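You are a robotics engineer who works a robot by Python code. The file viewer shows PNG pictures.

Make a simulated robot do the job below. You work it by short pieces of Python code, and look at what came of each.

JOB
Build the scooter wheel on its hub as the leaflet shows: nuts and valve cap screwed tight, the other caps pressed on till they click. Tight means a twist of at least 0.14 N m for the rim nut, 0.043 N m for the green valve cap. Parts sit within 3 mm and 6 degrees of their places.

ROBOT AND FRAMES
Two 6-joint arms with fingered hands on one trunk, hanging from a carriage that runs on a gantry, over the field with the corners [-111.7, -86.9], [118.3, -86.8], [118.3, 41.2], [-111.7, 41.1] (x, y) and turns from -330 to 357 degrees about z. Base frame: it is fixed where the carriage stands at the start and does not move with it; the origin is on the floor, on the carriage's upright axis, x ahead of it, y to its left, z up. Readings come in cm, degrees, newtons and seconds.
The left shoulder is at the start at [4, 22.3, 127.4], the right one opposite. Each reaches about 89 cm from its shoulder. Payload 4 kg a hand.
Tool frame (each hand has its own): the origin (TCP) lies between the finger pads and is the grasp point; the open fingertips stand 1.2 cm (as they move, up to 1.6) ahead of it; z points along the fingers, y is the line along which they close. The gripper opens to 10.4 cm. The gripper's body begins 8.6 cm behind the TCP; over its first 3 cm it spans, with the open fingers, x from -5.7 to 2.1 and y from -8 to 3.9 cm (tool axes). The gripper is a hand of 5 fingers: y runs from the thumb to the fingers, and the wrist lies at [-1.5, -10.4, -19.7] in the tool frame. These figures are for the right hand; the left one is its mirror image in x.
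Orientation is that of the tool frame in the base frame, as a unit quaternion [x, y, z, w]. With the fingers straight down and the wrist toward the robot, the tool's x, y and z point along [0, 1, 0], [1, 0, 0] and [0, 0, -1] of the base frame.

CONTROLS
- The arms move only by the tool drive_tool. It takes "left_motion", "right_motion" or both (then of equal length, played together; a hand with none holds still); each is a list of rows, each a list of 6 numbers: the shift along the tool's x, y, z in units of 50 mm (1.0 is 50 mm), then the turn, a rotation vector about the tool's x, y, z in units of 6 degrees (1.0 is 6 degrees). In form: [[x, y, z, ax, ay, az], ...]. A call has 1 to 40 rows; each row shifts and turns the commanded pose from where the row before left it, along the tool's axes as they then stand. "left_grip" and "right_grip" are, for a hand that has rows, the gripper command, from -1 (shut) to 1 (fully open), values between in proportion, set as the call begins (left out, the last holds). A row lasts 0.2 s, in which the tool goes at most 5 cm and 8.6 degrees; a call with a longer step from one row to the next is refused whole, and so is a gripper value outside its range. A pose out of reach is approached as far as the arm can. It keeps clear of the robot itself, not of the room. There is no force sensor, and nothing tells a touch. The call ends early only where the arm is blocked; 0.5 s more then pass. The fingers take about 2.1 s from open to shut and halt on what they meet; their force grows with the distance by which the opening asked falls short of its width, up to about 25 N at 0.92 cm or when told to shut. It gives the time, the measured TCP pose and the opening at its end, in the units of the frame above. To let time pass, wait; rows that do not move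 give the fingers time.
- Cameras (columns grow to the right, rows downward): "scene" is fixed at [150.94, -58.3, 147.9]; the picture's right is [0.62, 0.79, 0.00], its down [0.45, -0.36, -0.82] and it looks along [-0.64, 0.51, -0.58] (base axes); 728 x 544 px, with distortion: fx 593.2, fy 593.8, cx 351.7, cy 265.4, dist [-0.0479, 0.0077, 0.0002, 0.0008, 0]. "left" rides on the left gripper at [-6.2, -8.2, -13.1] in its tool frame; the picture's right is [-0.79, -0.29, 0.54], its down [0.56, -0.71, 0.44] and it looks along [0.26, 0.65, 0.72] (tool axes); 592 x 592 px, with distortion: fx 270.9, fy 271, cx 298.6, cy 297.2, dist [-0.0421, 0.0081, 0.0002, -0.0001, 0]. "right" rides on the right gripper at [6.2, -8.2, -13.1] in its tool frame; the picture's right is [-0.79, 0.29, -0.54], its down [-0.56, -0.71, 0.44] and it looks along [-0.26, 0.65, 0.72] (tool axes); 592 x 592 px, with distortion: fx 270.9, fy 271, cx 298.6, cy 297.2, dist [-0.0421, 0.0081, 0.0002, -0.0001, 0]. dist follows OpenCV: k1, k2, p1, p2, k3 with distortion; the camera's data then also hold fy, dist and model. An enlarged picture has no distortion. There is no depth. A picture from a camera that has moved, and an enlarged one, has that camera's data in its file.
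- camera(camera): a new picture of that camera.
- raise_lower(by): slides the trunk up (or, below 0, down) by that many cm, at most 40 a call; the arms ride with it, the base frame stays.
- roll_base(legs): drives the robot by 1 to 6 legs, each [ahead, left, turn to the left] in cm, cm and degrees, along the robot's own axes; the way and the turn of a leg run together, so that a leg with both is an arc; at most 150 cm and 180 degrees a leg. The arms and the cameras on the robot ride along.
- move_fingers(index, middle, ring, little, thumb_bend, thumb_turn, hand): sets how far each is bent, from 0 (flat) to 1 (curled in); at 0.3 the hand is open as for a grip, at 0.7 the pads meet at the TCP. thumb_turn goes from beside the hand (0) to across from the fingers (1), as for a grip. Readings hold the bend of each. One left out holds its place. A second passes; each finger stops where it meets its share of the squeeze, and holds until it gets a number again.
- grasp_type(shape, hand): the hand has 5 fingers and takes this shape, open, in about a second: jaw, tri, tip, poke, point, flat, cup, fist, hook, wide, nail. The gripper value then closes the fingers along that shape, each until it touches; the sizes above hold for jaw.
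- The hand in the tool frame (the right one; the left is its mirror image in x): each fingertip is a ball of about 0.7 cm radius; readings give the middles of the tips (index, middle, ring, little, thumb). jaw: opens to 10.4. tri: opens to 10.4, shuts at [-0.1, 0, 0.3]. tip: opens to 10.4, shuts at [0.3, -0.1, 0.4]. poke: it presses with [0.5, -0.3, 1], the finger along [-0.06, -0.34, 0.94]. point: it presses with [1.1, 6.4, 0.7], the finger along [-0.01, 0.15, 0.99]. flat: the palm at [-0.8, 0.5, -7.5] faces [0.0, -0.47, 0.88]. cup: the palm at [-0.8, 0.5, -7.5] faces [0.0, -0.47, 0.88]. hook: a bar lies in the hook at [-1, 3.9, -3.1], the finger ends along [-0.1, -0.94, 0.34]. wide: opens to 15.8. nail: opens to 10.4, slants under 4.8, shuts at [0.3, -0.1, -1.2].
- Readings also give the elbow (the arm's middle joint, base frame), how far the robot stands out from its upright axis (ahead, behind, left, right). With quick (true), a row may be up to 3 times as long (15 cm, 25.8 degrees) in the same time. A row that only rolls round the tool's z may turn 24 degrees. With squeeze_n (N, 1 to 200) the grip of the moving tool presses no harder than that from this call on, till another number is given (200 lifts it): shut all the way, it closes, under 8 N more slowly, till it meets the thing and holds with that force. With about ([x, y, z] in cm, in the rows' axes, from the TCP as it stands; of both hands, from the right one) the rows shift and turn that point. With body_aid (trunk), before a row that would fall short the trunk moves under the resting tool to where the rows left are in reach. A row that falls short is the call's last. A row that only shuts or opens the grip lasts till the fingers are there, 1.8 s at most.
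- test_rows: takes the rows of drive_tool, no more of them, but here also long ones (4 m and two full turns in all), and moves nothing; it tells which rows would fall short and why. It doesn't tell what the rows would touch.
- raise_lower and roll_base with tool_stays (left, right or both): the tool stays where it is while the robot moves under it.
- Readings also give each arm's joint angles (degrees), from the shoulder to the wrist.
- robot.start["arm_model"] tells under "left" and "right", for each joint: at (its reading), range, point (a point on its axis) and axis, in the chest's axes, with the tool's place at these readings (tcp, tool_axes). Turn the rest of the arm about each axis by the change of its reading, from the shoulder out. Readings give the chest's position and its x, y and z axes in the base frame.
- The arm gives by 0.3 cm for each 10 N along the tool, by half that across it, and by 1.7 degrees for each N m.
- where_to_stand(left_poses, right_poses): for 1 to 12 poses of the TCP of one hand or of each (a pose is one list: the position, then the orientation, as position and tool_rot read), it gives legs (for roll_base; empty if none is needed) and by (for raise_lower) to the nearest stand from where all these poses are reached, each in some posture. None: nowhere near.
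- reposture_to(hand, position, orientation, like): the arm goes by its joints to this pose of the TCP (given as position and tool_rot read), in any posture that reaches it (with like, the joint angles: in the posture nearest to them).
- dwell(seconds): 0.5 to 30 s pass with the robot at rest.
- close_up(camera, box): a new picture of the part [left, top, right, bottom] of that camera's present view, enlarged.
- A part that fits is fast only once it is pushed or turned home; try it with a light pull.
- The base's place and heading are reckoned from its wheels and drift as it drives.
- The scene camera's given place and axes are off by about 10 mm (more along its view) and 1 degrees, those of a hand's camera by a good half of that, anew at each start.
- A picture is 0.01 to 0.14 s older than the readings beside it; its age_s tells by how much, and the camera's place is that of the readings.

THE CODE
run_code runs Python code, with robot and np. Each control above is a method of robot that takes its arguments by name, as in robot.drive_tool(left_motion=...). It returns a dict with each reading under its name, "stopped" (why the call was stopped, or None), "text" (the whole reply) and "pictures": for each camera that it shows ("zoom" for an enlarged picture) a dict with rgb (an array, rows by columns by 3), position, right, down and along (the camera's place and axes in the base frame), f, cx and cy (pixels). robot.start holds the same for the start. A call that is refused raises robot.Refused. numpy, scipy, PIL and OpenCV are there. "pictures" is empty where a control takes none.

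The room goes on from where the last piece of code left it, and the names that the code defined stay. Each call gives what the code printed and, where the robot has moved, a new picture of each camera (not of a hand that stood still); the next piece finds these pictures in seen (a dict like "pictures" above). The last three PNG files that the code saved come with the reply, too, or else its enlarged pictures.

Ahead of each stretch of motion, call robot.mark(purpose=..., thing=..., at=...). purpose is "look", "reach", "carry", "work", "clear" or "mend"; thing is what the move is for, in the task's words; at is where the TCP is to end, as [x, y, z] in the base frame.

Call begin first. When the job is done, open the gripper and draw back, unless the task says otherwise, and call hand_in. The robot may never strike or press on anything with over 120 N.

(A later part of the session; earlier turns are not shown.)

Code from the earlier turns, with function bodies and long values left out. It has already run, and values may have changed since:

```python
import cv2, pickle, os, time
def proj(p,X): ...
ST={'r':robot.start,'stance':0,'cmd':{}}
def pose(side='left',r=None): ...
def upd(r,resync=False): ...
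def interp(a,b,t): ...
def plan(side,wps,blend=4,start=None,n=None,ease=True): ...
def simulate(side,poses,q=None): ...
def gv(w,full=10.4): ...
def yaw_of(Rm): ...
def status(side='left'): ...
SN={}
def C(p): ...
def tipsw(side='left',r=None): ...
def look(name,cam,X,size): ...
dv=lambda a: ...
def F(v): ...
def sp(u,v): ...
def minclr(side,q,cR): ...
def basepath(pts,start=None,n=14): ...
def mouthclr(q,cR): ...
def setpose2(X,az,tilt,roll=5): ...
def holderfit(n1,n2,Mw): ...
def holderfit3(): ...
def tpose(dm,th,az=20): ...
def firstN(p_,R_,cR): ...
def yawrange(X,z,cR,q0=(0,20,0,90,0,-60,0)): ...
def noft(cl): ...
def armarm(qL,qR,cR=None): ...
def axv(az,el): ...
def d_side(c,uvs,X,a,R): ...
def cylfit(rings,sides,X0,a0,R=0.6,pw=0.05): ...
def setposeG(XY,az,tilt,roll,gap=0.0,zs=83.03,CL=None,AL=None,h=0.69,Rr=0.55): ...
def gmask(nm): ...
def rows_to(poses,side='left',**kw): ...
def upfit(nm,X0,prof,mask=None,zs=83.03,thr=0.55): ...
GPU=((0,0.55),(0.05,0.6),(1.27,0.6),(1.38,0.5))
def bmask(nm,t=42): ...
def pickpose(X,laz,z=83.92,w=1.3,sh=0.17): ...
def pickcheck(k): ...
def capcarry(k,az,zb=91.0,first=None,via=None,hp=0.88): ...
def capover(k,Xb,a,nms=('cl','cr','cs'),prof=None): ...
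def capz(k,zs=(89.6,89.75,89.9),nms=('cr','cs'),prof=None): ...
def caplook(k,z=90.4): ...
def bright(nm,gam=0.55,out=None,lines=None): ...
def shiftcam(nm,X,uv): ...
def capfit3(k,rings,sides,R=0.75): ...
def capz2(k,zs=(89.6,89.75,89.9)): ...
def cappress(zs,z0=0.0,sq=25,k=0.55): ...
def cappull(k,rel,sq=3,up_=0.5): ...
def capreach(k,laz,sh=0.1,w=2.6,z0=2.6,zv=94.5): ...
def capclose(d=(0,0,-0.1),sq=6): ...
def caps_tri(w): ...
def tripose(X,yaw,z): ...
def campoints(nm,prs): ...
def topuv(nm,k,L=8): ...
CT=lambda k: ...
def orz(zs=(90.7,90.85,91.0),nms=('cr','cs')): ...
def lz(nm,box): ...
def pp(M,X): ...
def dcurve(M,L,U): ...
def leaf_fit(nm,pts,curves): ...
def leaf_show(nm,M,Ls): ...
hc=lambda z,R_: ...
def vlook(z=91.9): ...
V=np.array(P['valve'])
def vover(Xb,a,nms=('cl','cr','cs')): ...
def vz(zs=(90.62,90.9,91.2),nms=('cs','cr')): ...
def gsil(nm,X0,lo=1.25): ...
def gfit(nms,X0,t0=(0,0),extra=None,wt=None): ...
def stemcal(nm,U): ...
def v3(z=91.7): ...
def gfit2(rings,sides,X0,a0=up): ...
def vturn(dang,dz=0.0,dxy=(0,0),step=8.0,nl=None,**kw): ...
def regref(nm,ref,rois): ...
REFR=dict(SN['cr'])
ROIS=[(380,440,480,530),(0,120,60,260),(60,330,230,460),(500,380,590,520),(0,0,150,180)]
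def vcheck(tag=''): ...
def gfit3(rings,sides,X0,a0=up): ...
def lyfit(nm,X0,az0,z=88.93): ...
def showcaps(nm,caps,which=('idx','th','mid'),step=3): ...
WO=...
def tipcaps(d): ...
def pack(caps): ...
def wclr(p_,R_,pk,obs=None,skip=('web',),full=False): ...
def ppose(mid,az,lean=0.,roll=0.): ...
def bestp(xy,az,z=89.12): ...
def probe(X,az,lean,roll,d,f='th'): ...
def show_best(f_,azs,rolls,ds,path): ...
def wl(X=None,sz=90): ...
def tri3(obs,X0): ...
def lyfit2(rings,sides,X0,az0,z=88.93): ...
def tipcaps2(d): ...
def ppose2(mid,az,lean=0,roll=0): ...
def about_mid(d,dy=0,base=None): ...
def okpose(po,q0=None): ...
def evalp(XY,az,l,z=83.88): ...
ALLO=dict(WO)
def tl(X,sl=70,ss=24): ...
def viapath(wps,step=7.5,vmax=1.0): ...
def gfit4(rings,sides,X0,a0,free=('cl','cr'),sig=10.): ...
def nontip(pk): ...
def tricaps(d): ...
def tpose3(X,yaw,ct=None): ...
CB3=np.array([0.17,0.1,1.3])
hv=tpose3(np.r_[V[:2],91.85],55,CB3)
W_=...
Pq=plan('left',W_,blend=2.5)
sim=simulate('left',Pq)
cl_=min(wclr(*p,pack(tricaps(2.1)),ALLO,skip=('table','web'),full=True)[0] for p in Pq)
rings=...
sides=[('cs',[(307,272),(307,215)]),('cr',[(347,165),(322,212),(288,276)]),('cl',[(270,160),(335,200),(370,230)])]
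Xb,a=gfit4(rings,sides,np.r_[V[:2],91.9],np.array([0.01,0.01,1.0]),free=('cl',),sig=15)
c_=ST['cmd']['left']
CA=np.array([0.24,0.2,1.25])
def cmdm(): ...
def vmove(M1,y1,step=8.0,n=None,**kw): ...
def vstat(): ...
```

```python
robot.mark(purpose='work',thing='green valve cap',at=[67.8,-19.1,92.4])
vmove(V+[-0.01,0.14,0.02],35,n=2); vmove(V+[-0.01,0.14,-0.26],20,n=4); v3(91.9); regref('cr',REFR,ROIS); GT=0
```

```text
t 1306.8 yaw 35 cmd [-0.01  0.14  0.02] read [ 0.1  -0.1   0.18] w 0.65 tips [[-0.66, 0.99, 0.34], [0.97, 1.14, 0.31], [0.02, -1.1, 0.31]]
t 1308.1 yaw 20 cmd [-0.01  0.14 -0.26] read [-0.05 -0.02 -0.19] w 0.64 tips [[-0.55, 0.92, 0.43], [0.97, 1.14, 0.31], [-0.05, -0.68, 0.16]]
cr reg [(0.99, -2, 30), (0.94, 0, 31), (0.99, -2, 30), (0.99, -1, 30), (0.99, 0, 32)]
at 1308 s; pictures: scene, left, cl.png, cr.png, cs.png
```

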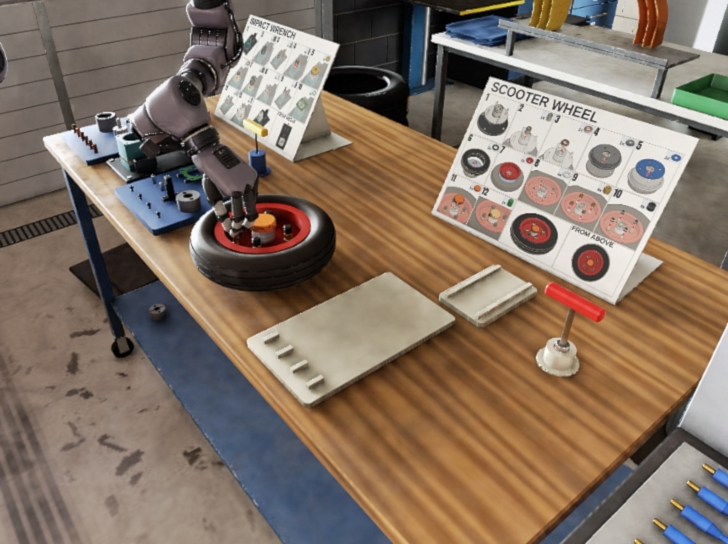

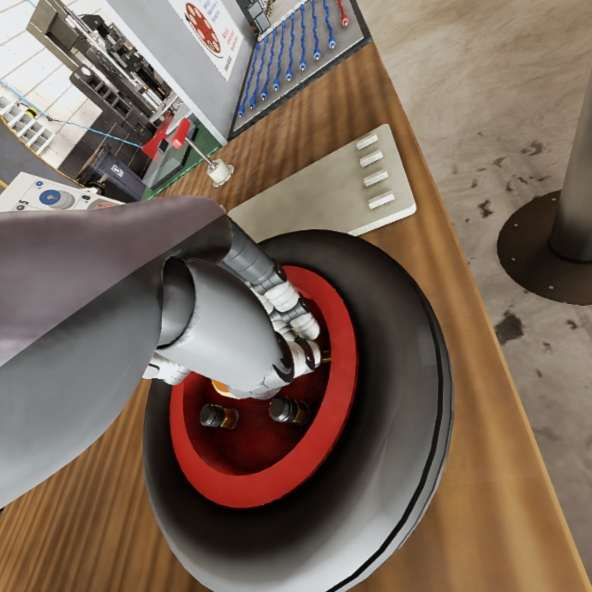

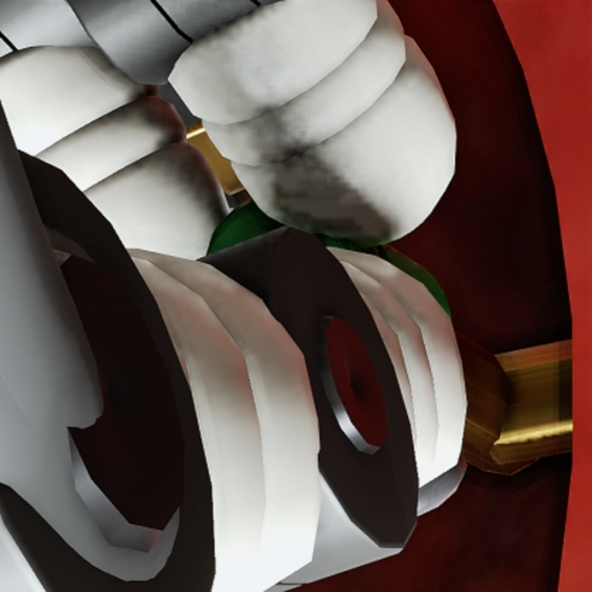

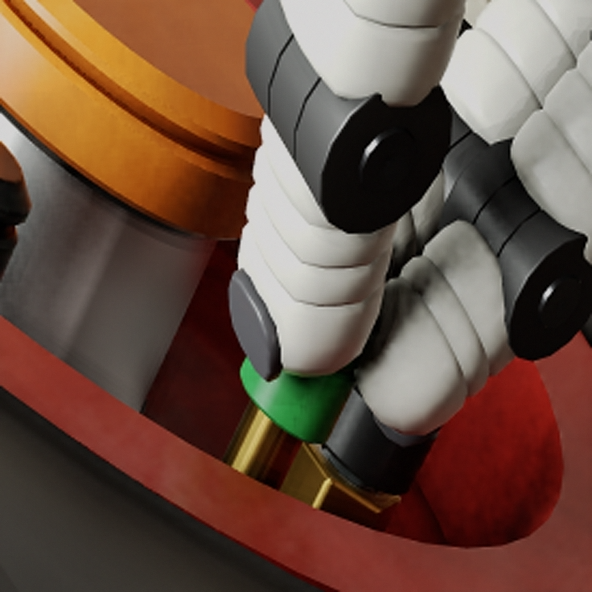

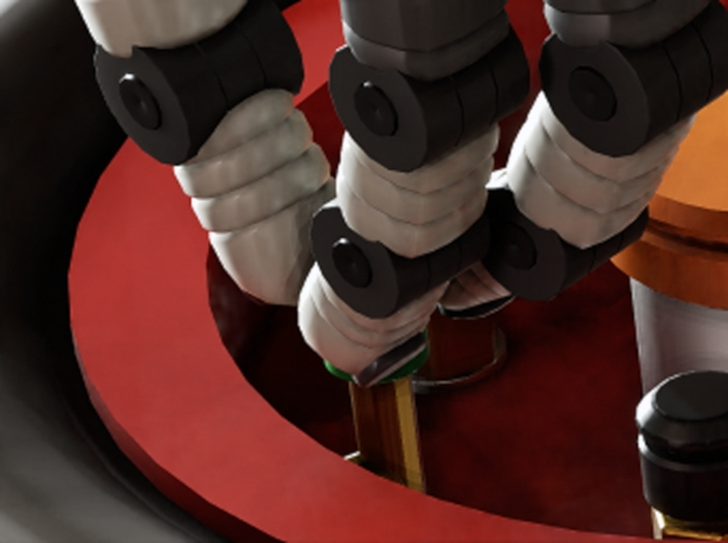

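```python
campoints('cs',[(CT('stud_d'),(690,396))]) if False else None
stemcal('cs',[(350,385),(357,450),(414,385),(425,485)])
rings=[('cs',(0.03,0.59),[(326,366),(345,378),(385,381),(415,373),(428,358)]),('cr',(0.03,0.59),[(240,378),(255,408),(290,435),(320,442)]),('cl',GPU[2],[(208,255),(235,212),(255,203)]),('cl',(0.03,0.59),[(440,285),(451,315)])]
sides=[('cr',[(244,362),(335,420),(352,380)]),('cs',[(428,340)]),('cl',[(400,250),(425,268)])]
Xb,a=gfit4(rings,sides,np.r_[V[:2],91.0],np.array([0.01,0.01,1.0]),free=('cl',),sig=15); print('offset',(Xb-V).round(2),'tilt',np.degrees(a[:2]).round(1)); vover(Xb,a); print(np.array(tipsw('left'))[[0,1,4]].round(2))
```

```text
cs stem shift 1.7
mouth [ 67.78 -18.87  90.91] axis [0.   0.01 1.  ] elev 89.4 az 78.3 shifts [-1. -1.] res 1.3
offset [-0.01  0.02 -0.55] tilt [0.1 0.6]
[[ 68.69 -19.4   92.09]
 [ 68.38 -17.9   92.2 ]
 [ 67.02 -19.48  92.36]]
at 1308 s; pictures: clo.png, cro.png, cso.png
```

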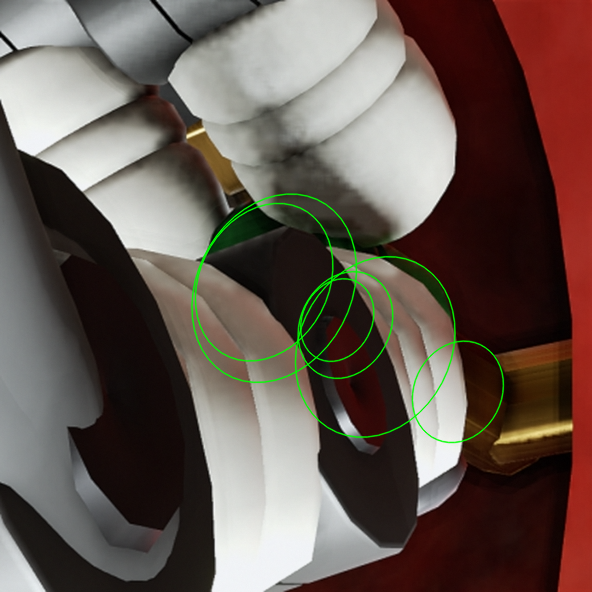

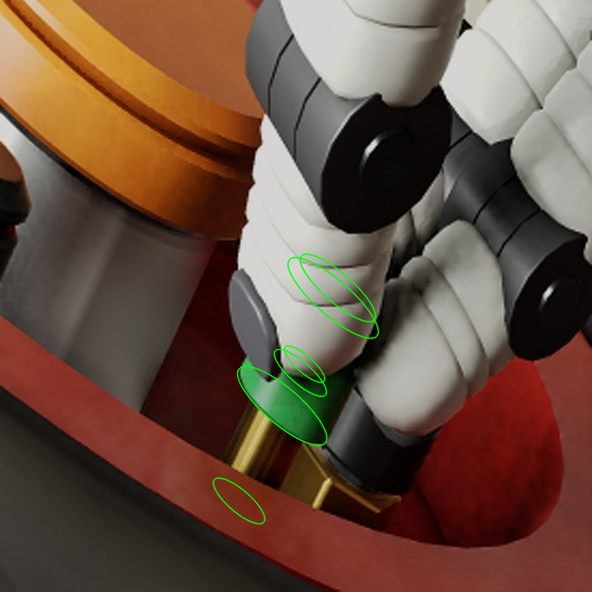

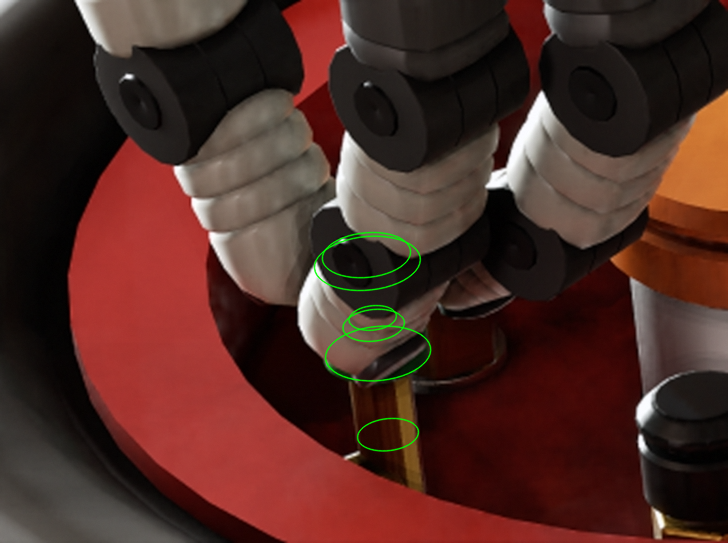

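```python
PT=pack(tricaps(3.25)); CAPO={'cap':('c',V[:2].copy(),0.6,90.9,92.3)}; WO2={k:v for k,v in WO.items() if k not in ('web','valve')}; WO2.update(CAPO)
for yaw in range(60,-151,-30): print(yaw,wclr(*tpose3(V+[0,0,-0.4],yaw,CA),PT,WO2,full=True)[:3],wclr(*tpose3(V+[0,0,0.0],yaw,CA),PT,WO2,full=True)[:3])
r=robot.drive_tool(left_motion=[[0]*6],left_grip=gv(1.9),squeeze_n=20); upd(r); vstat()
vmove(V+[-0.03,0.06,-0.47],62); v3(91.7); regref('cr',REFR,ROIS)
```

```text
60 [(0.2, 'cap', 'mid'), (0.33, 'rlip', 'th'), (0.65, 'orange', 'mid')] [(0.2, 'cap', 'mid'), (0.73, 'rlip', 'th'), (0.86, 'orange', 'mid')]
30 [(0.2, 'cap', 'mid'), (0.34, 'rlip', 'th'), (1.11, 'tyre', 'th')] [(0.2, 'cap', 'mid'), (0.74, 'rlip', 'th'), (1.39, 'tyre', 'th')]
0 [(0.2, 'cap', 'mid'), (0.35, 'rlip', 'idx'), (1.19, 'tyre', 'idx')] [(0.2, 'cap', 'mid'), (0.74, 'rlip', 'idx'), (1.46, 'nutd', 'mid')]
-30 [(0.2, 'cap', 'mid'), (0.32, 'rlip', 'idx'), (0.87, 'tyre', 'idx')] [(0.2, 'cap', 'mid'), (0.72, 'rlip', 'idx'), (1.17, 'tyre', 'idx')]
-60 [(0.2, 'cap', 'mid'), (0.32, 'rlip', 'idx'), (0.81, 'tyre', 'idx')] [(0.2, 'cap', 'mid'), (0.72, 'rlip', 'idx'), (1.06, 'orange', 'th')]
-90 [(0.2, 'cap', 'mid'), (0.32, 'rlip', 'idx'), (0.35, 'orange', 'th')] [(0.2, 'cap', 'mid'), (0.56, 'orange', 'th'), (0.72, 'rlip', 'idx')]
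-120 [(0.2, 'cap', 'mid'), (0.32, 'rlip', 'mid'), (0.61, 'orange', 'th')] [(0.2, 'cap', 'mid'), (0.72, 'rlip', 'mid'), (0.78, 'orange', 'th')]
-150 [(0.2, 'cap', 'mid'), (0.33, 'rlip', 'mid'), (0.88, 'nutd', 'th')] [(0.2, 'cap', 'mid'), (0.73, 'rlip', 'mid'), (1.1, 'nutd', 'th')]
t 1309.6 yaw 20 cmd [-0.01  0.14 -0.26] read [-0.06  0.01 -0.21] w 1.99 tips [[-0.65, 1.61, 0.34], [1.0, 1.58, 0.38], [-0.01, -1.74, 0.31]]
t 1311.4 yaw 62 cmd [-0.03  0.06 -0.47] read [ 0.02 -0.13 -0.22] w 1.99 tips [[-0.65, 1.61, 0.34], [1.0, 1.58, 0.38], [-0.01, -1.74, 0.31]]
cr reg [(0.99, 1, 0), (0.99, 1, 1), (0.98, 2, 0), (0.96, 2, 0), (0.99, 0, 0)]
at 1311 s; pictures: scene, left, cl.png, cr.png, cs.png
```

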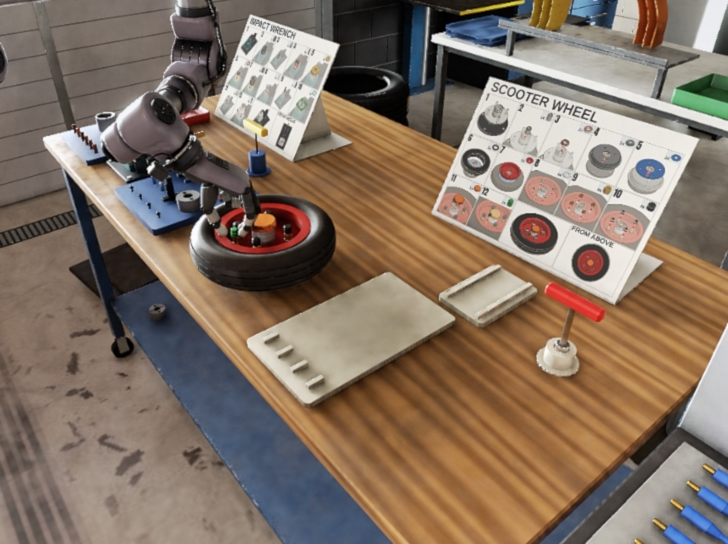

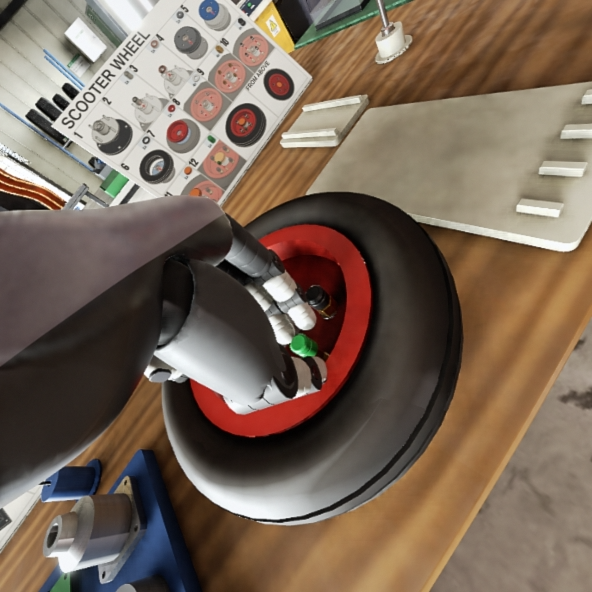

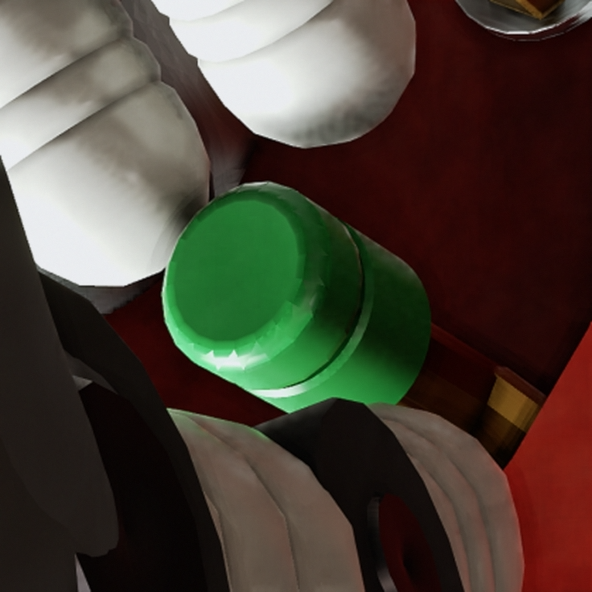

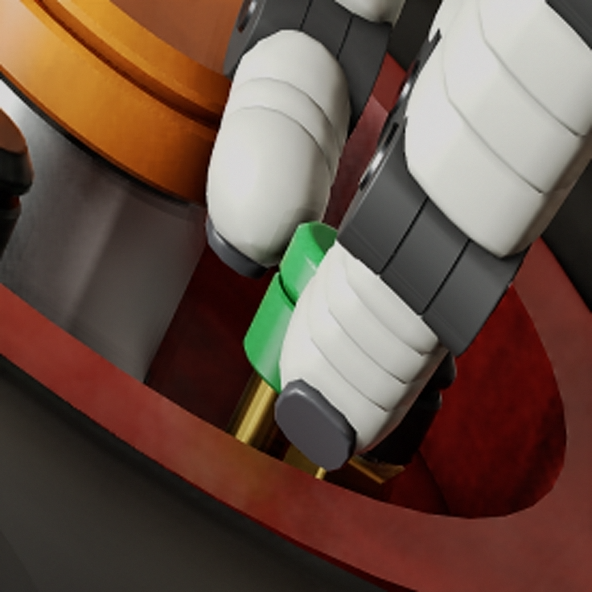

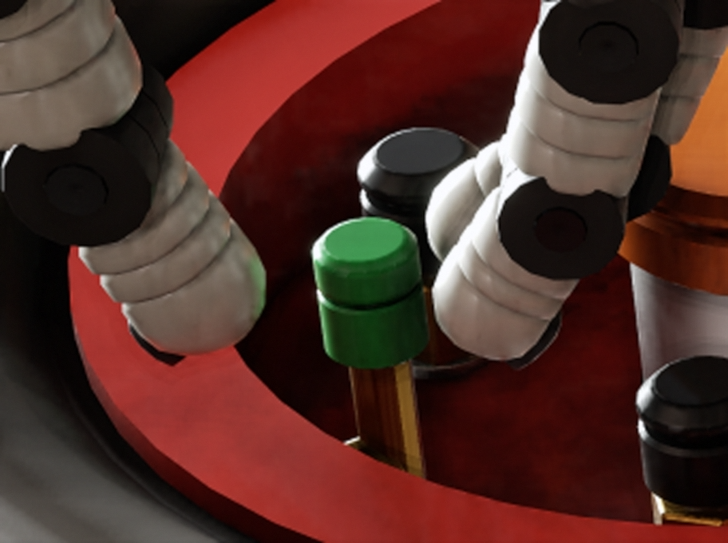

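```python
REFS=dict(SN['cs'])
def capdz(nm='cs'):
    """how far the cap has sunk, from the fixed scene camera (pixels of its lower edge against the rim)"""
    regref(nm,REFS,[(630,350,728,530),(60,380,340,520),(340,400,440,490)])
YS=[62,0,-65,-150]; OX=[-0.05,0.0,-0.08,-0.2]; OY=[0.16,0.12,0.07,-0.08]; OZ=[-0.55,-0.48,-0.48,-0.48]
def offs(y,dz=0.0): f=lambda v:np.interp(-y,-np.array(YS,float),v); return V+[f(OX),f(OY),f(OZ)+dz]
def stroke3(y1,step=8.2,dz=0.0,**kw):
    M0,y0=cmdm(); n=int(np.ceil(abs(y1-y0)/step))+1; w=np.ones(n); w[0]=w[-1]=0.5; ts=np.cumsum(w)/w.sum(); e0=M0-offs(y0,dz)
    ps=[tpose3(offs(y0+(y1-y0)*t,dz)+e0*max(0,1-abs(y1-y0)*t/20),y0+(y1-y0)*t,CA) for t in ts]; s=simulate('left',ps); assert s['ok'],s
    rows_to(ps,**kw); vstat()
def close3(sq=4,ask=0.5,dz=0.0):
    M0,y0=cmdm(); p=tpose3(offs(y0,dz),y0,CA); c_=ST['cmd']['left']; rows_to([interp(c_,p,0.6),p,p,p],left_grip=gv(ask),squeeze_n=sq); vstat()
close3(); stroke3(-60); GT+=122; v3(91.7); regref('cr',REFR,ROIS)
```

```text
t 1313.5 yaw 62 cmd [-0.05  0.16 -0.55] read [ 0.05  0.01 -0.35] w 0.69 tips [[-0.59, 1.05, 0.38], [1.0, 0.86, 0.44], [0.02, -1.13, 0.27]]
t 1317.2 yaw -60 cmd [-0.07  0.07 -0.48] read [ 0.15  0.02 -0.4 ] w 0.61 tips [[-0.59, 1.05, 0.38], [1.01, 1.13, 0.46], [-0.02, -1.0, 0.25]]
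cr reg [(0.98, -3, 16), (0.9, 0, 19), (0.99, -4, 15), (0.76, -43, -350), (0.99, 0, 19)]
at 1317 s; pictures: scene, left, cl.png, cr.png, cs.png
```

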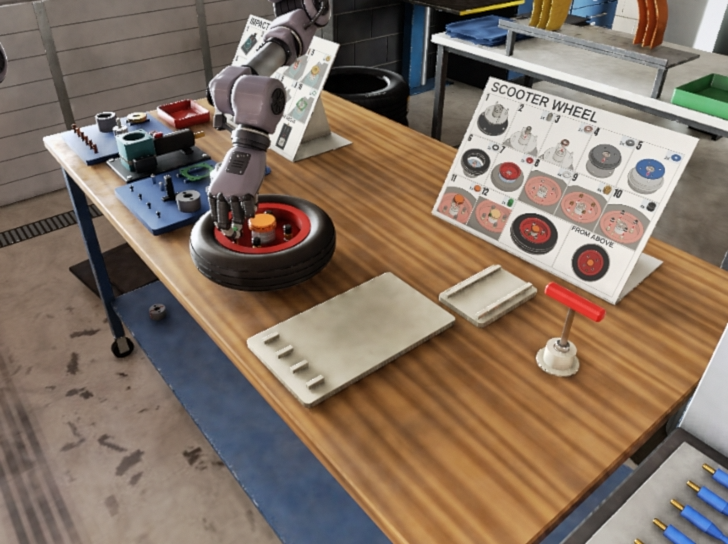

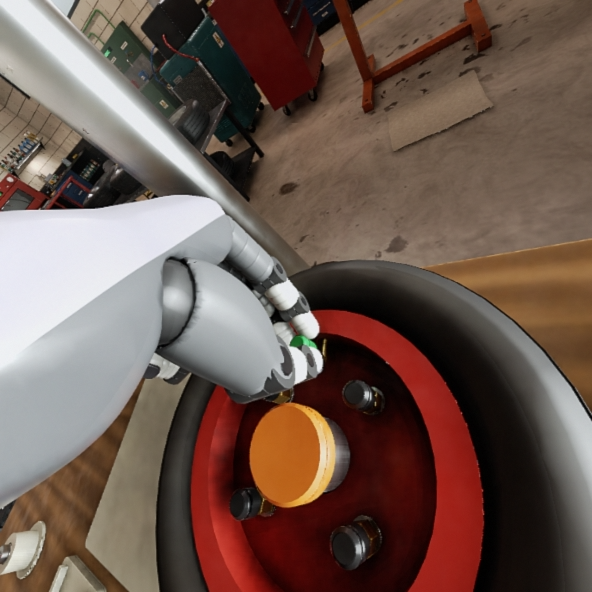

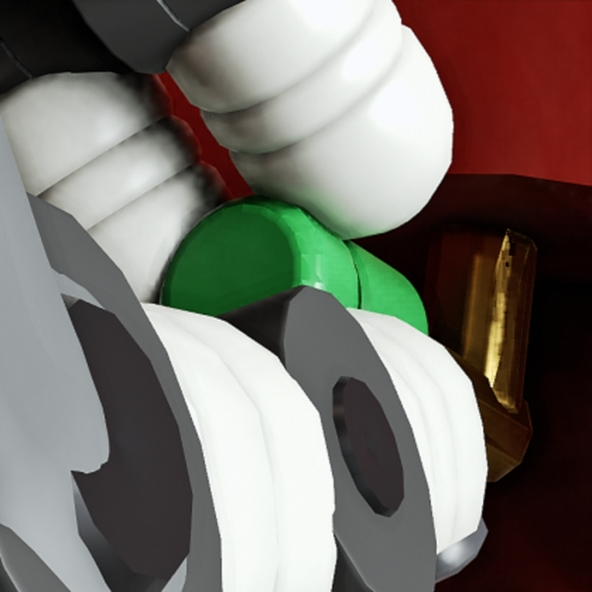

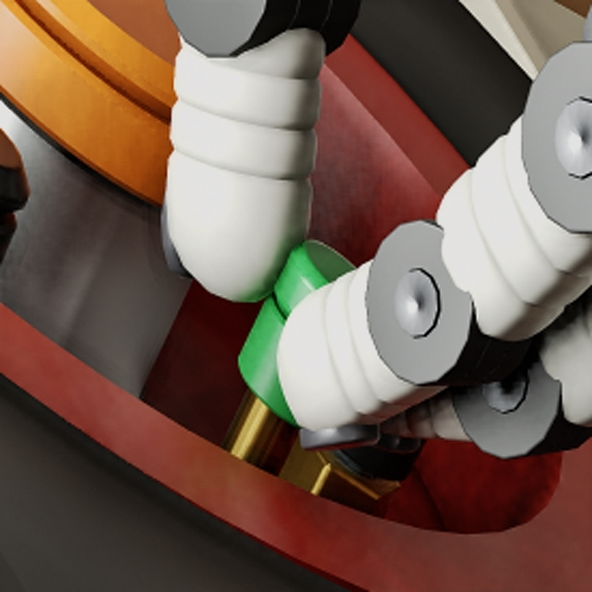

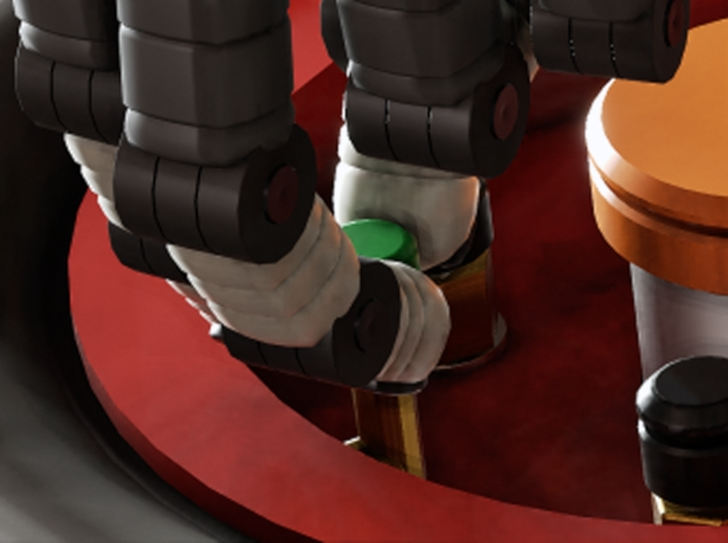

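```python
YS=[62,0,-65,-150]; OX=[-0.08,-0.02,-0.14,-0.24]; OY=[0.16,0.12,0.06,-0.08]; OZ=[-0.62,-0.53,-0.52,-0.5]
RY=[62,20,-40,-100,-150]; RX=[-0.05,-0.03,0.0,0.0,-0.05]; RYY=[0.2,0.15,0.05,0.0,-0.05]
def back3(y1=62,step=8.3,w=1.9):
    M0,y0=cmdm(); r=robot.drive_tool(left_motion=[[0]*6],left_grip=gv(w),squeeze_n=20); upd(r)
    n=int(np.ceil(abs(y1-y0)/step))+1; wt=np.ones(n); wt[0]=wt[-1]=0.5; ts=np.cumsum(wt)/wt.sum(); ps=[]
    for t in ts:
        y=y0+(y1-y0)*t; f=lambda v:np.interp(-y,-np.array(RY,float),v); s_=min(1,abs(y-y0)/20); e_=min(1,abs(y1-y)/25)
        M=V+[f(RX),f(RYY),-0.3]-0.12*dv(y)*(-1); M=M0*(1-s_)+M*s_; M=offs(y1)*(1-e_)+M*e_; ps.append(tpose3(M,y,CA))
    s=simulate('left',ps); assert s['ok'],s; rows_to(ps); vstat()
def topz(tag=''):
    look('cs','scene',np.r_[V[:2],91.7],22); A=cv2.cvtColor(REFS['rgb'],cv2.COLOR_RGB2GRAY).astype(np.float32); B=cv2.cvtColor(SN['cs']['rgb'],cv2.COLOR_RGB2GRAY).astype(np.float32); o=[]
    for x0,y0,x1,y1 in ((640,360,725,500),(318,225,415,365)):
        Au,Bu=[cv2.resize(I,None,fx=4,fy=4,interpolation=cv2.INTER_CUBIC) for I in (A[y0:y1,x0:x1],B[max(y0-12,0):y1+40,x0-12:min(x1+12,728)])]
        m=cv2.matchTemplate(Bu,Au,cv2.TM_CCOEFF_NORMED); _,mx,_,loc=cv2.minMaxLoc(m); o.append((loc[0]/4-12,loc[1]/4-12,round(mx,2)))
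    c=C(SN['cs']); k=(proj(c,V)[0][1]-proj(c,V+[0,0,1.0])[0][1]); d=(o[1][1]-o[0][1])/k
    print(tag,'turned',GT,'sunk %.3f'%d,'side %.2f'%((o[1][0]-o[0][0])/86),o); return d
stroke3(-150); GT+=90; back3(); topz(); v3(91.7)
```

```text
t 1320.1 yaw -150 cmd [-0.24 -0.08 -0.5 ] read [-0.13 -0.14 -0.42] w 0.77 tips [[-0.69, 0.84, 0.26], [1.01, 0.74, 0.36], [-0.14, -1.23, 0.17]]
t 1327.5 yaw 62 cmd [-0.08  0.16 -0.62] read [ 0.06 -0.04 -0.59] w 2.0 tips [[-0.73, 1.72, 0.44], [0.91, 1.63, 0.42], [-0.03, -1.78, 0.31]]
 turned 212 sunk 0.051 side 0.01 [(-0.25, -0.5, 0.97), (0.25, 3.25, 1.0)]
at 1327 s; pictures: scene, left, cl.png, cr.png, cs.png
```

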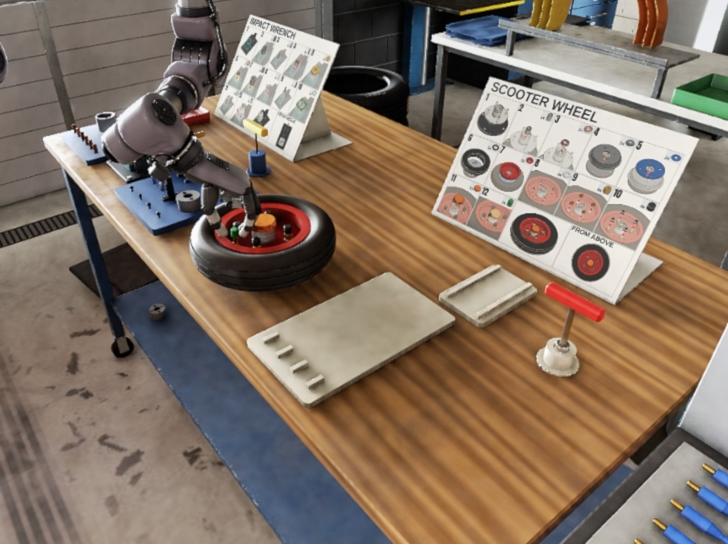

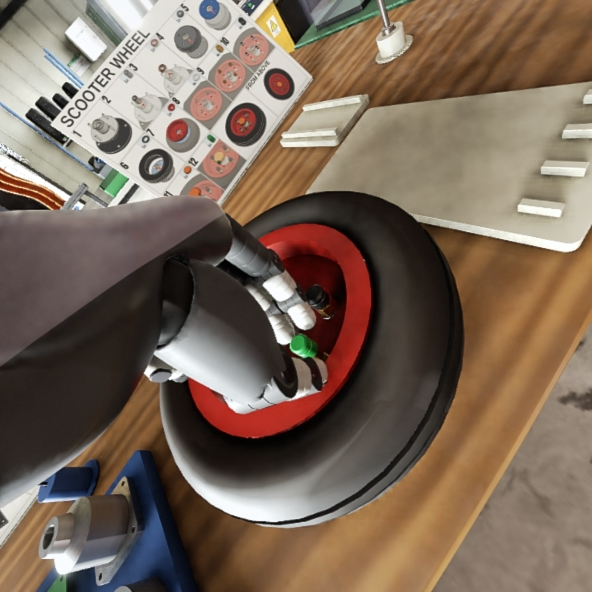

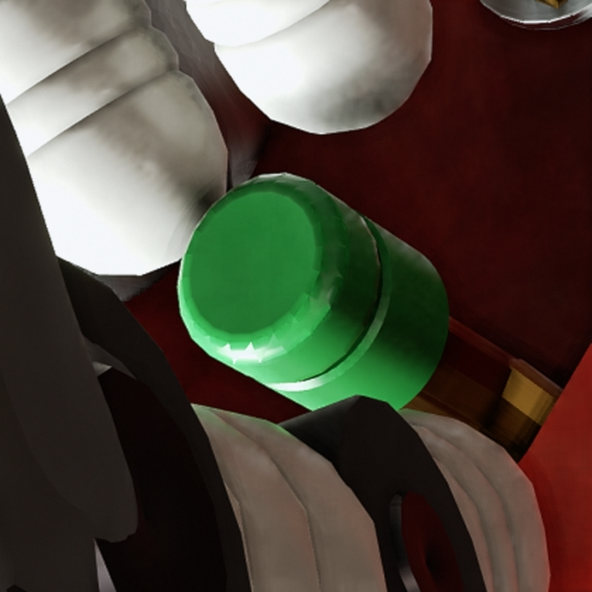

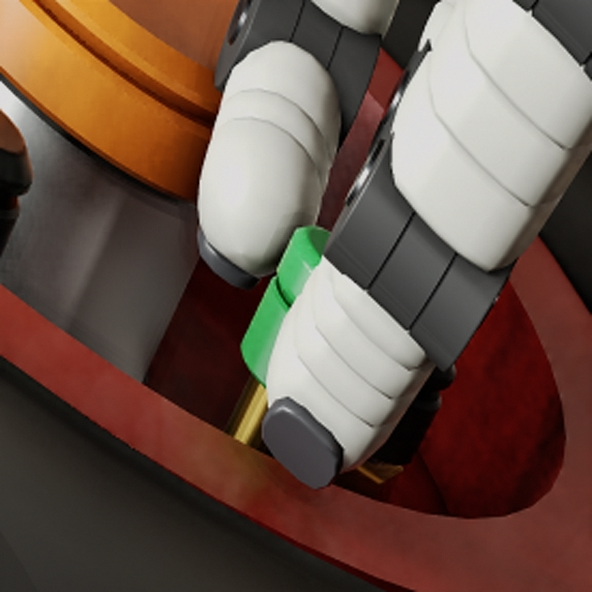

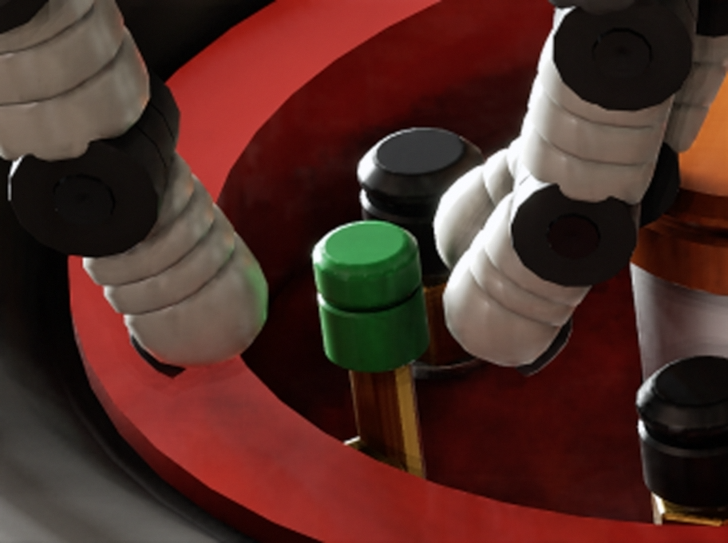

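```python
SUNK=[0.048]
for i in range(2):
    close3(); stroke3(-150); GT+=212; back3(); d=topz(); SUNK.append(d)
    if d-SUNK[-2]<0.03: break
v3(91.7); print(np.round(SUNK,3))
```

```text
t 1329.2 yaw 62 cmd [-0.08  0.16 -0.62] read [ 0.06 -0.09 -0.59] w 0.67 tips [[-0.57, 1.0, 0.3], [0.95, 1.07, 0.42], [0.13, -1.08, 0.32]]
t 1335.2 yaw -150 cmd [-0.24 -0.08 -0.5 ] read [-0.14 -0.12 -0.37] w 0.53 tips [[-0.57, 1.0, 0.3], [0.93, 0.97, 0.42], [0.0, -1.24, 0.23]]
t 1342.5 yaw 62 cmd [-0.08  0.16 -0.62] read [ 0.   -0.2  -0.56] w 1.64 tips [[-0.63, 1.55, 0.43], [1.01, 1.75, 0.4], [0.02, -1.7, 0.3]]
 turned 424 sunk 0.091 side 0.01 [(-0.25, -0.5, 0.93), (0.75, 6.25, 0.99)]
t 1344.0 yaw 62 cmd [-0.08  0.16 -0.62] read [ 0.01 -0.19 -0.53] w 0.55 tips [[-0.55, 1.01, 0.36], [1.02, 1.03, 0.44], [-0.04, -1.03, 0.31]]
t 1349.8 yaw -150 cmd [-0.24 -0.08 -0.5 ] read [-0.1  -0.2  -0.35] w 0.29 tips [[-0.62, 0.84, 0.39], [1.02, 1.03, 0.44], [-0.08, -1.19, 0.43]]
t 1357.1 yaw 62 cmd [-0.08  0.16 -0.62] read [-0.05  0.03 -0.52] w 1.87 tips [[-0.68, 1.58, 0.43], [1.04, 1.56, 0.4], [0.04, -1.79, 0.35]]
 turned 636 sunk 0.128 side 0.01 [(-0.25, -0.5, 0.91), (1.0, 9.0, 0.99)]
[0.05 0.09 0.13]
at 1357 s; pictures: scene, cl.png, cr.png, cs.png
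```

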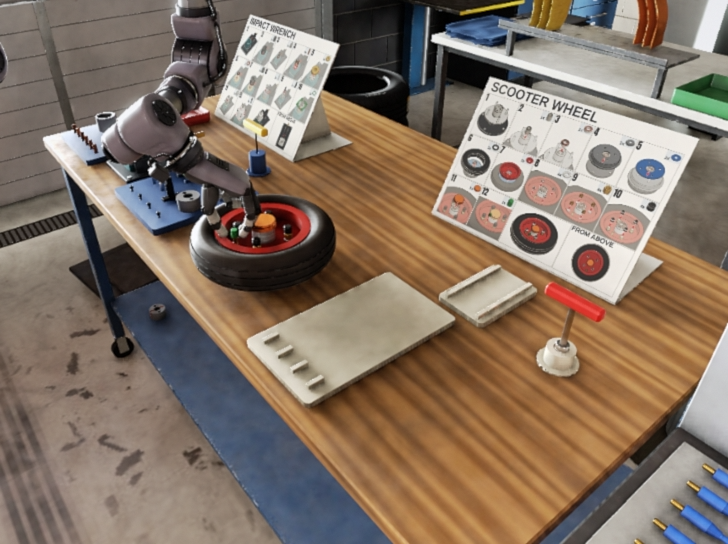

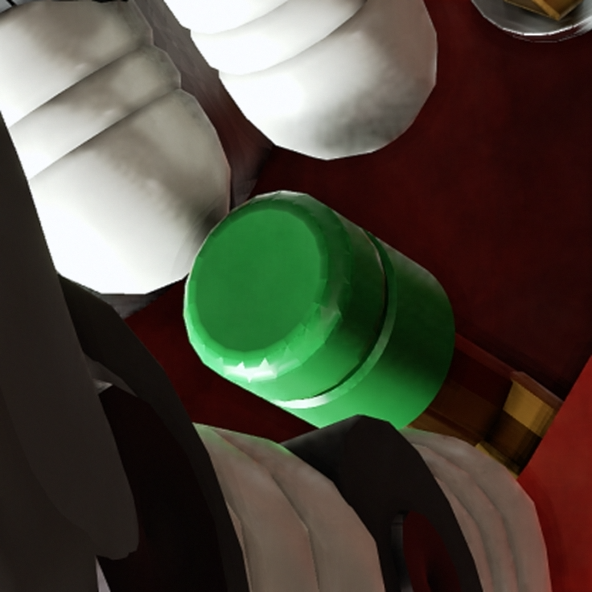

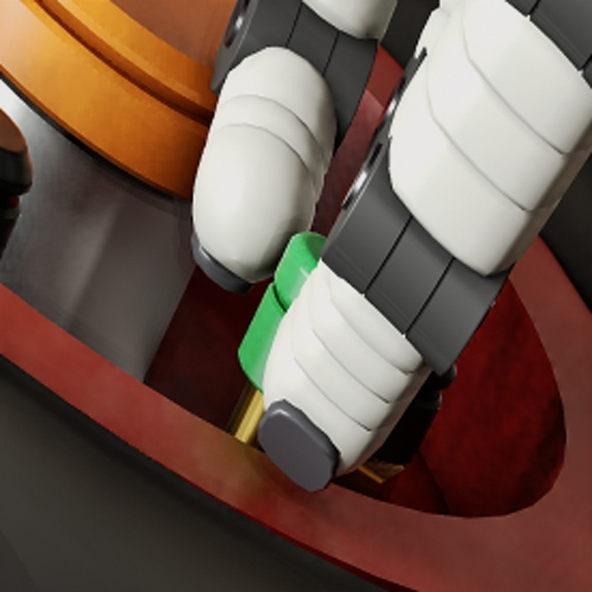

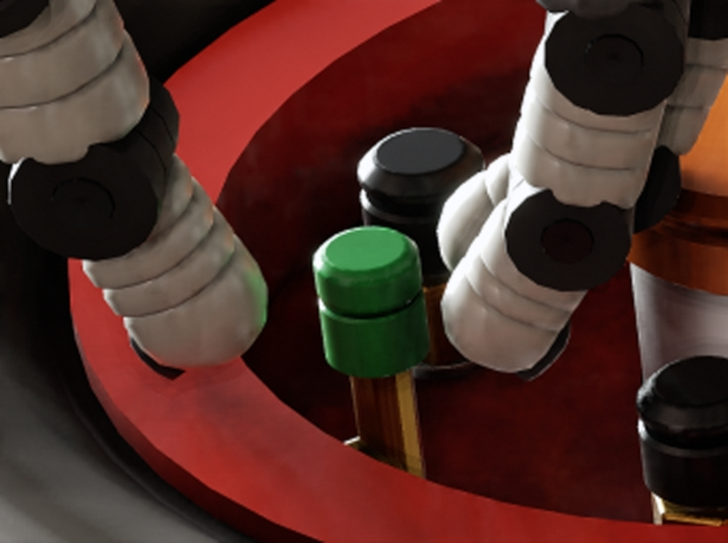

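```python
OZ=[-0.62,-0.6,-0.6,-0.62]
for i in range(2):
    close3(sq=4.5,ask=0.3); stroke3(-150); GT+=212; back3(); d=topz(); SUNK.append(d)
    if d-SUNK[-2]<0.028: break
v3(91.7); print(np.round(SUNK,3).tolist())
```

```text
t 1358.8 yaw 62 cmd [-0.08  0.16 -0.62] read [-0.03  0.05 -0.54] w 0.47 tips [[-0.61, 0.97, 0.41], [1.08, 0.84, 0.32], [0.08, -1.08, 0.28]]
t 1364.7 yaw -150 cmd [-0.24 -0.08 -0.62] read [-0.06 -0.22 -0.5 ] w 0.32 tips [[-0.55, 0.77, 0.36], [1.08, 0.84, 0.32], [0.08, -1.08, 0.28]]
t 1372.5 yaw 62 cmd [-0.08  0.16 -0.62] read [-0.07 -0.11 -0.52] w 1.67 tips [[-0.65, 1.6, 0.39], [0.98, 1.71, 0.45], [0.08, -1.63, 0.28]]
 turned 848 sunk 0.169 side 0.02 [(-0.25, -0.5, 0.91), (1.5, 12.0, 0.99)]
t 1373.8 yaw 62 cmd [-0.08  0.16 -0.62] read [-0.08 -0.1  -0.54] w 0.58 tips [[-0.71, 1.09, 0.4], [0.97, 0.95, 0.35], [0.0, -1.02, 0.32]]
t 1379.6 yaw -150 cmd [-0.24 -0.08 -0.62] read [-0.02 -0.21 -0.59] w 0.45 tips [[-0.64, 0.77, 0.46], [1.0, 0.92, 0.38], [0.02, -1.18, 0.34]]
t 1387.0 yaw 62 cmd [-0.08  0.16 -0.62] read [-0.11 -0.12 -0.48] w 2.02 tips [[-0.66, 1.69, 0.38], [1.02, 1.59, 0.41], [0.05, -1.77, 0.29]]
 turned 1060 sunk 0.206 side 0.02 [(-0.25, -0.25, 0.97), (1.75, 15.0, 0.99)]
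[0.048, 0.091, 0.128, 0.169, 0.206]
at 1387 s; pictures: scene, cl.png, cr.png, cs.png
```

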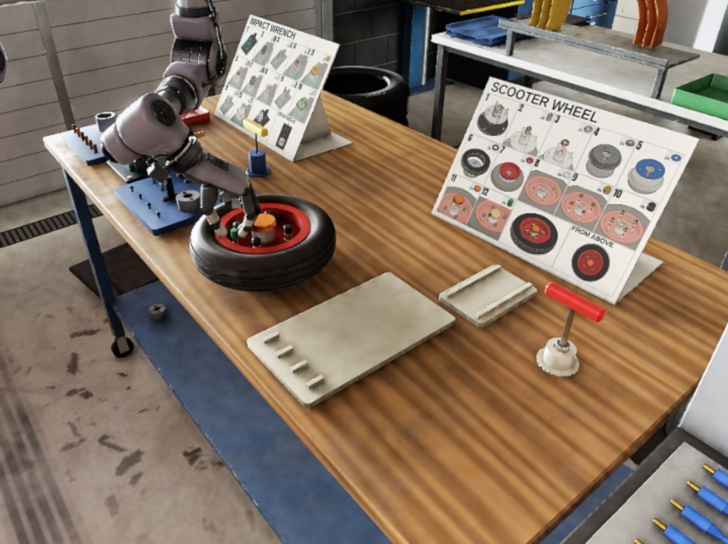

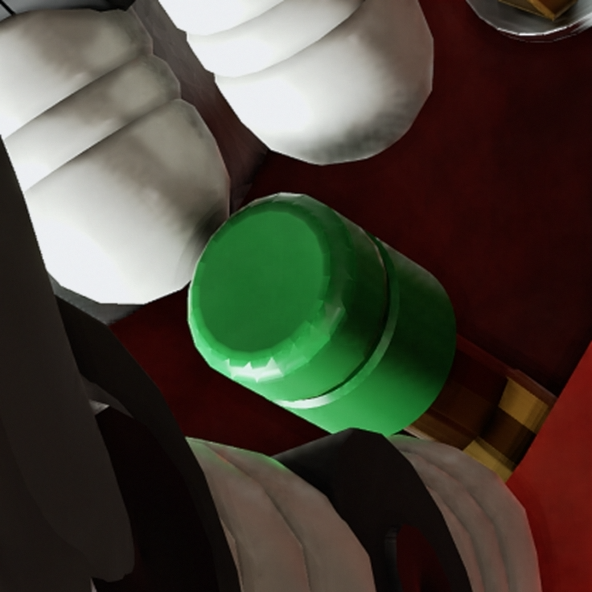

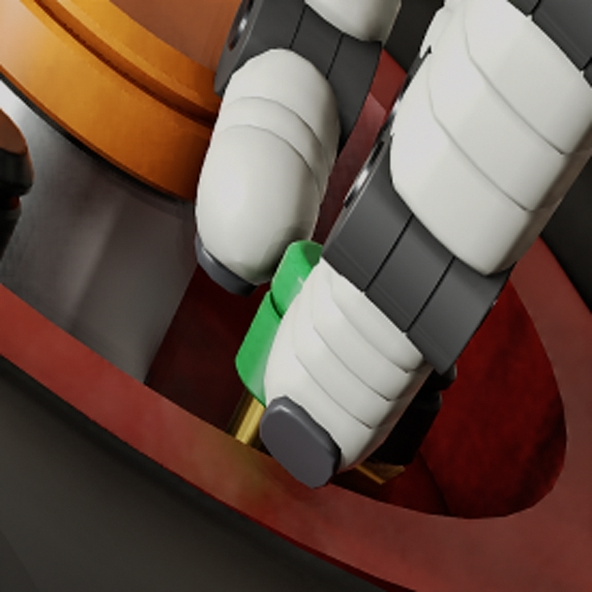

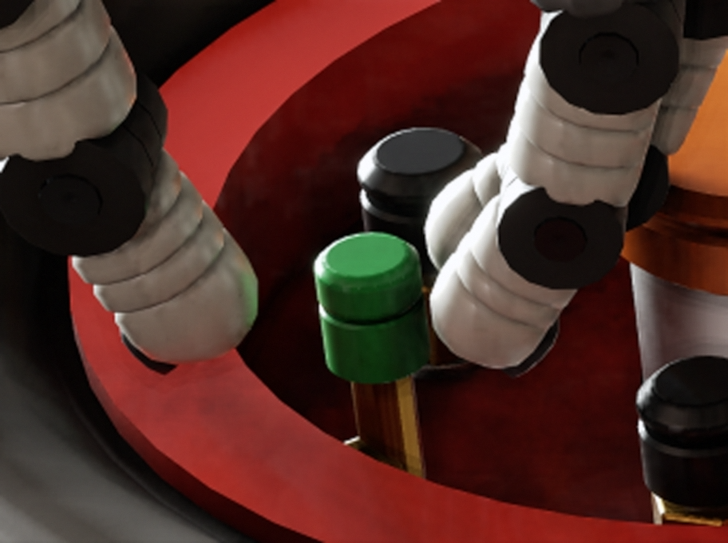

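```python
OZ=[-0.66,-0.65,-0.65,-0.66]
for i in range(2):
    close3(sq=4.5,ask=0.3); stroke3(-150); GT+=212; back3(); d=topz(); SUNK.append(d)
    if d-SUNK[-2]<0.028: break
v3(91.7); print(np.round(SUNK,3).tolist())
```

```text
t 1388.9 yaw 62 cmd [-0.08  0.16 -0.66] read [-0.1  -0.09 -0.53] w 0.8 tips [[-0.63, 1.11, 0.28], [1.07, 0.88, 0.37], [0.04, -1.03, 0.16]]
t 1394.9 yaw -150 cmd [-0.24 -0.08 -0.66] read [-0.1  -0.31 -0.6 ] w 0.78 tips [[-0.63, 0.97, 0.33], [1.04, 0.72, 0.36], [-0.16, -1.1, 0.28]]
t 1402.2 yaw 62 cmd [-0.08  0.16 -0.66] read [ 0.1  -0.2  -0.57] w 1.88 tips [[-0.64, 1.55, 0.4], [1.0, 1.55, 0.35], [-0.01, -1.74, 0.24]]
 turned 1272 sunk 0.240 side 0.03 [(-0.25, -0.5, 0.93), (2.0, 17.25, 1.0)]
t 1403.8 yaw 62 cmd [-0.08  0.16 -0.66] read [ 0.09 -0.08 -0.57] w 0.65 tips [[-0.53, 0.97, 0.41], [1.04, 0.99, 0.4], [-0.05, -1.07, 0.25]]
t 1409.7 yaw -150 cmd [-0.24 -0.08 -0.66] read [-0.08 -0.25 -0.61] w 0.51 tips [[-0.6, 0.66, 0.44], [0.98, 0.79, 0.34], [-0.07, -1.14, 0.29]]
t 1417.0 yaw 62 cmd [-0.08  0.16 -0.66] read [ 0.18 -0.09 -0.59] w 1.93 tips [[-0.76, 1.71, 0.4], [0.95, 1.58, 0.31], [-0.01, -1.82, 0.29]]
 turned 1484 sunk 0.247 side 0.03 [(-0.5, -0.75, 0.88), (2.0, 17.5, 0.99)]
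[0.048, 0.091, 0.128, 0.169, 0.206, 0.24, 0.247]
at 1417 s; pictures: scene, cl.png, cr.png, cs.png
```

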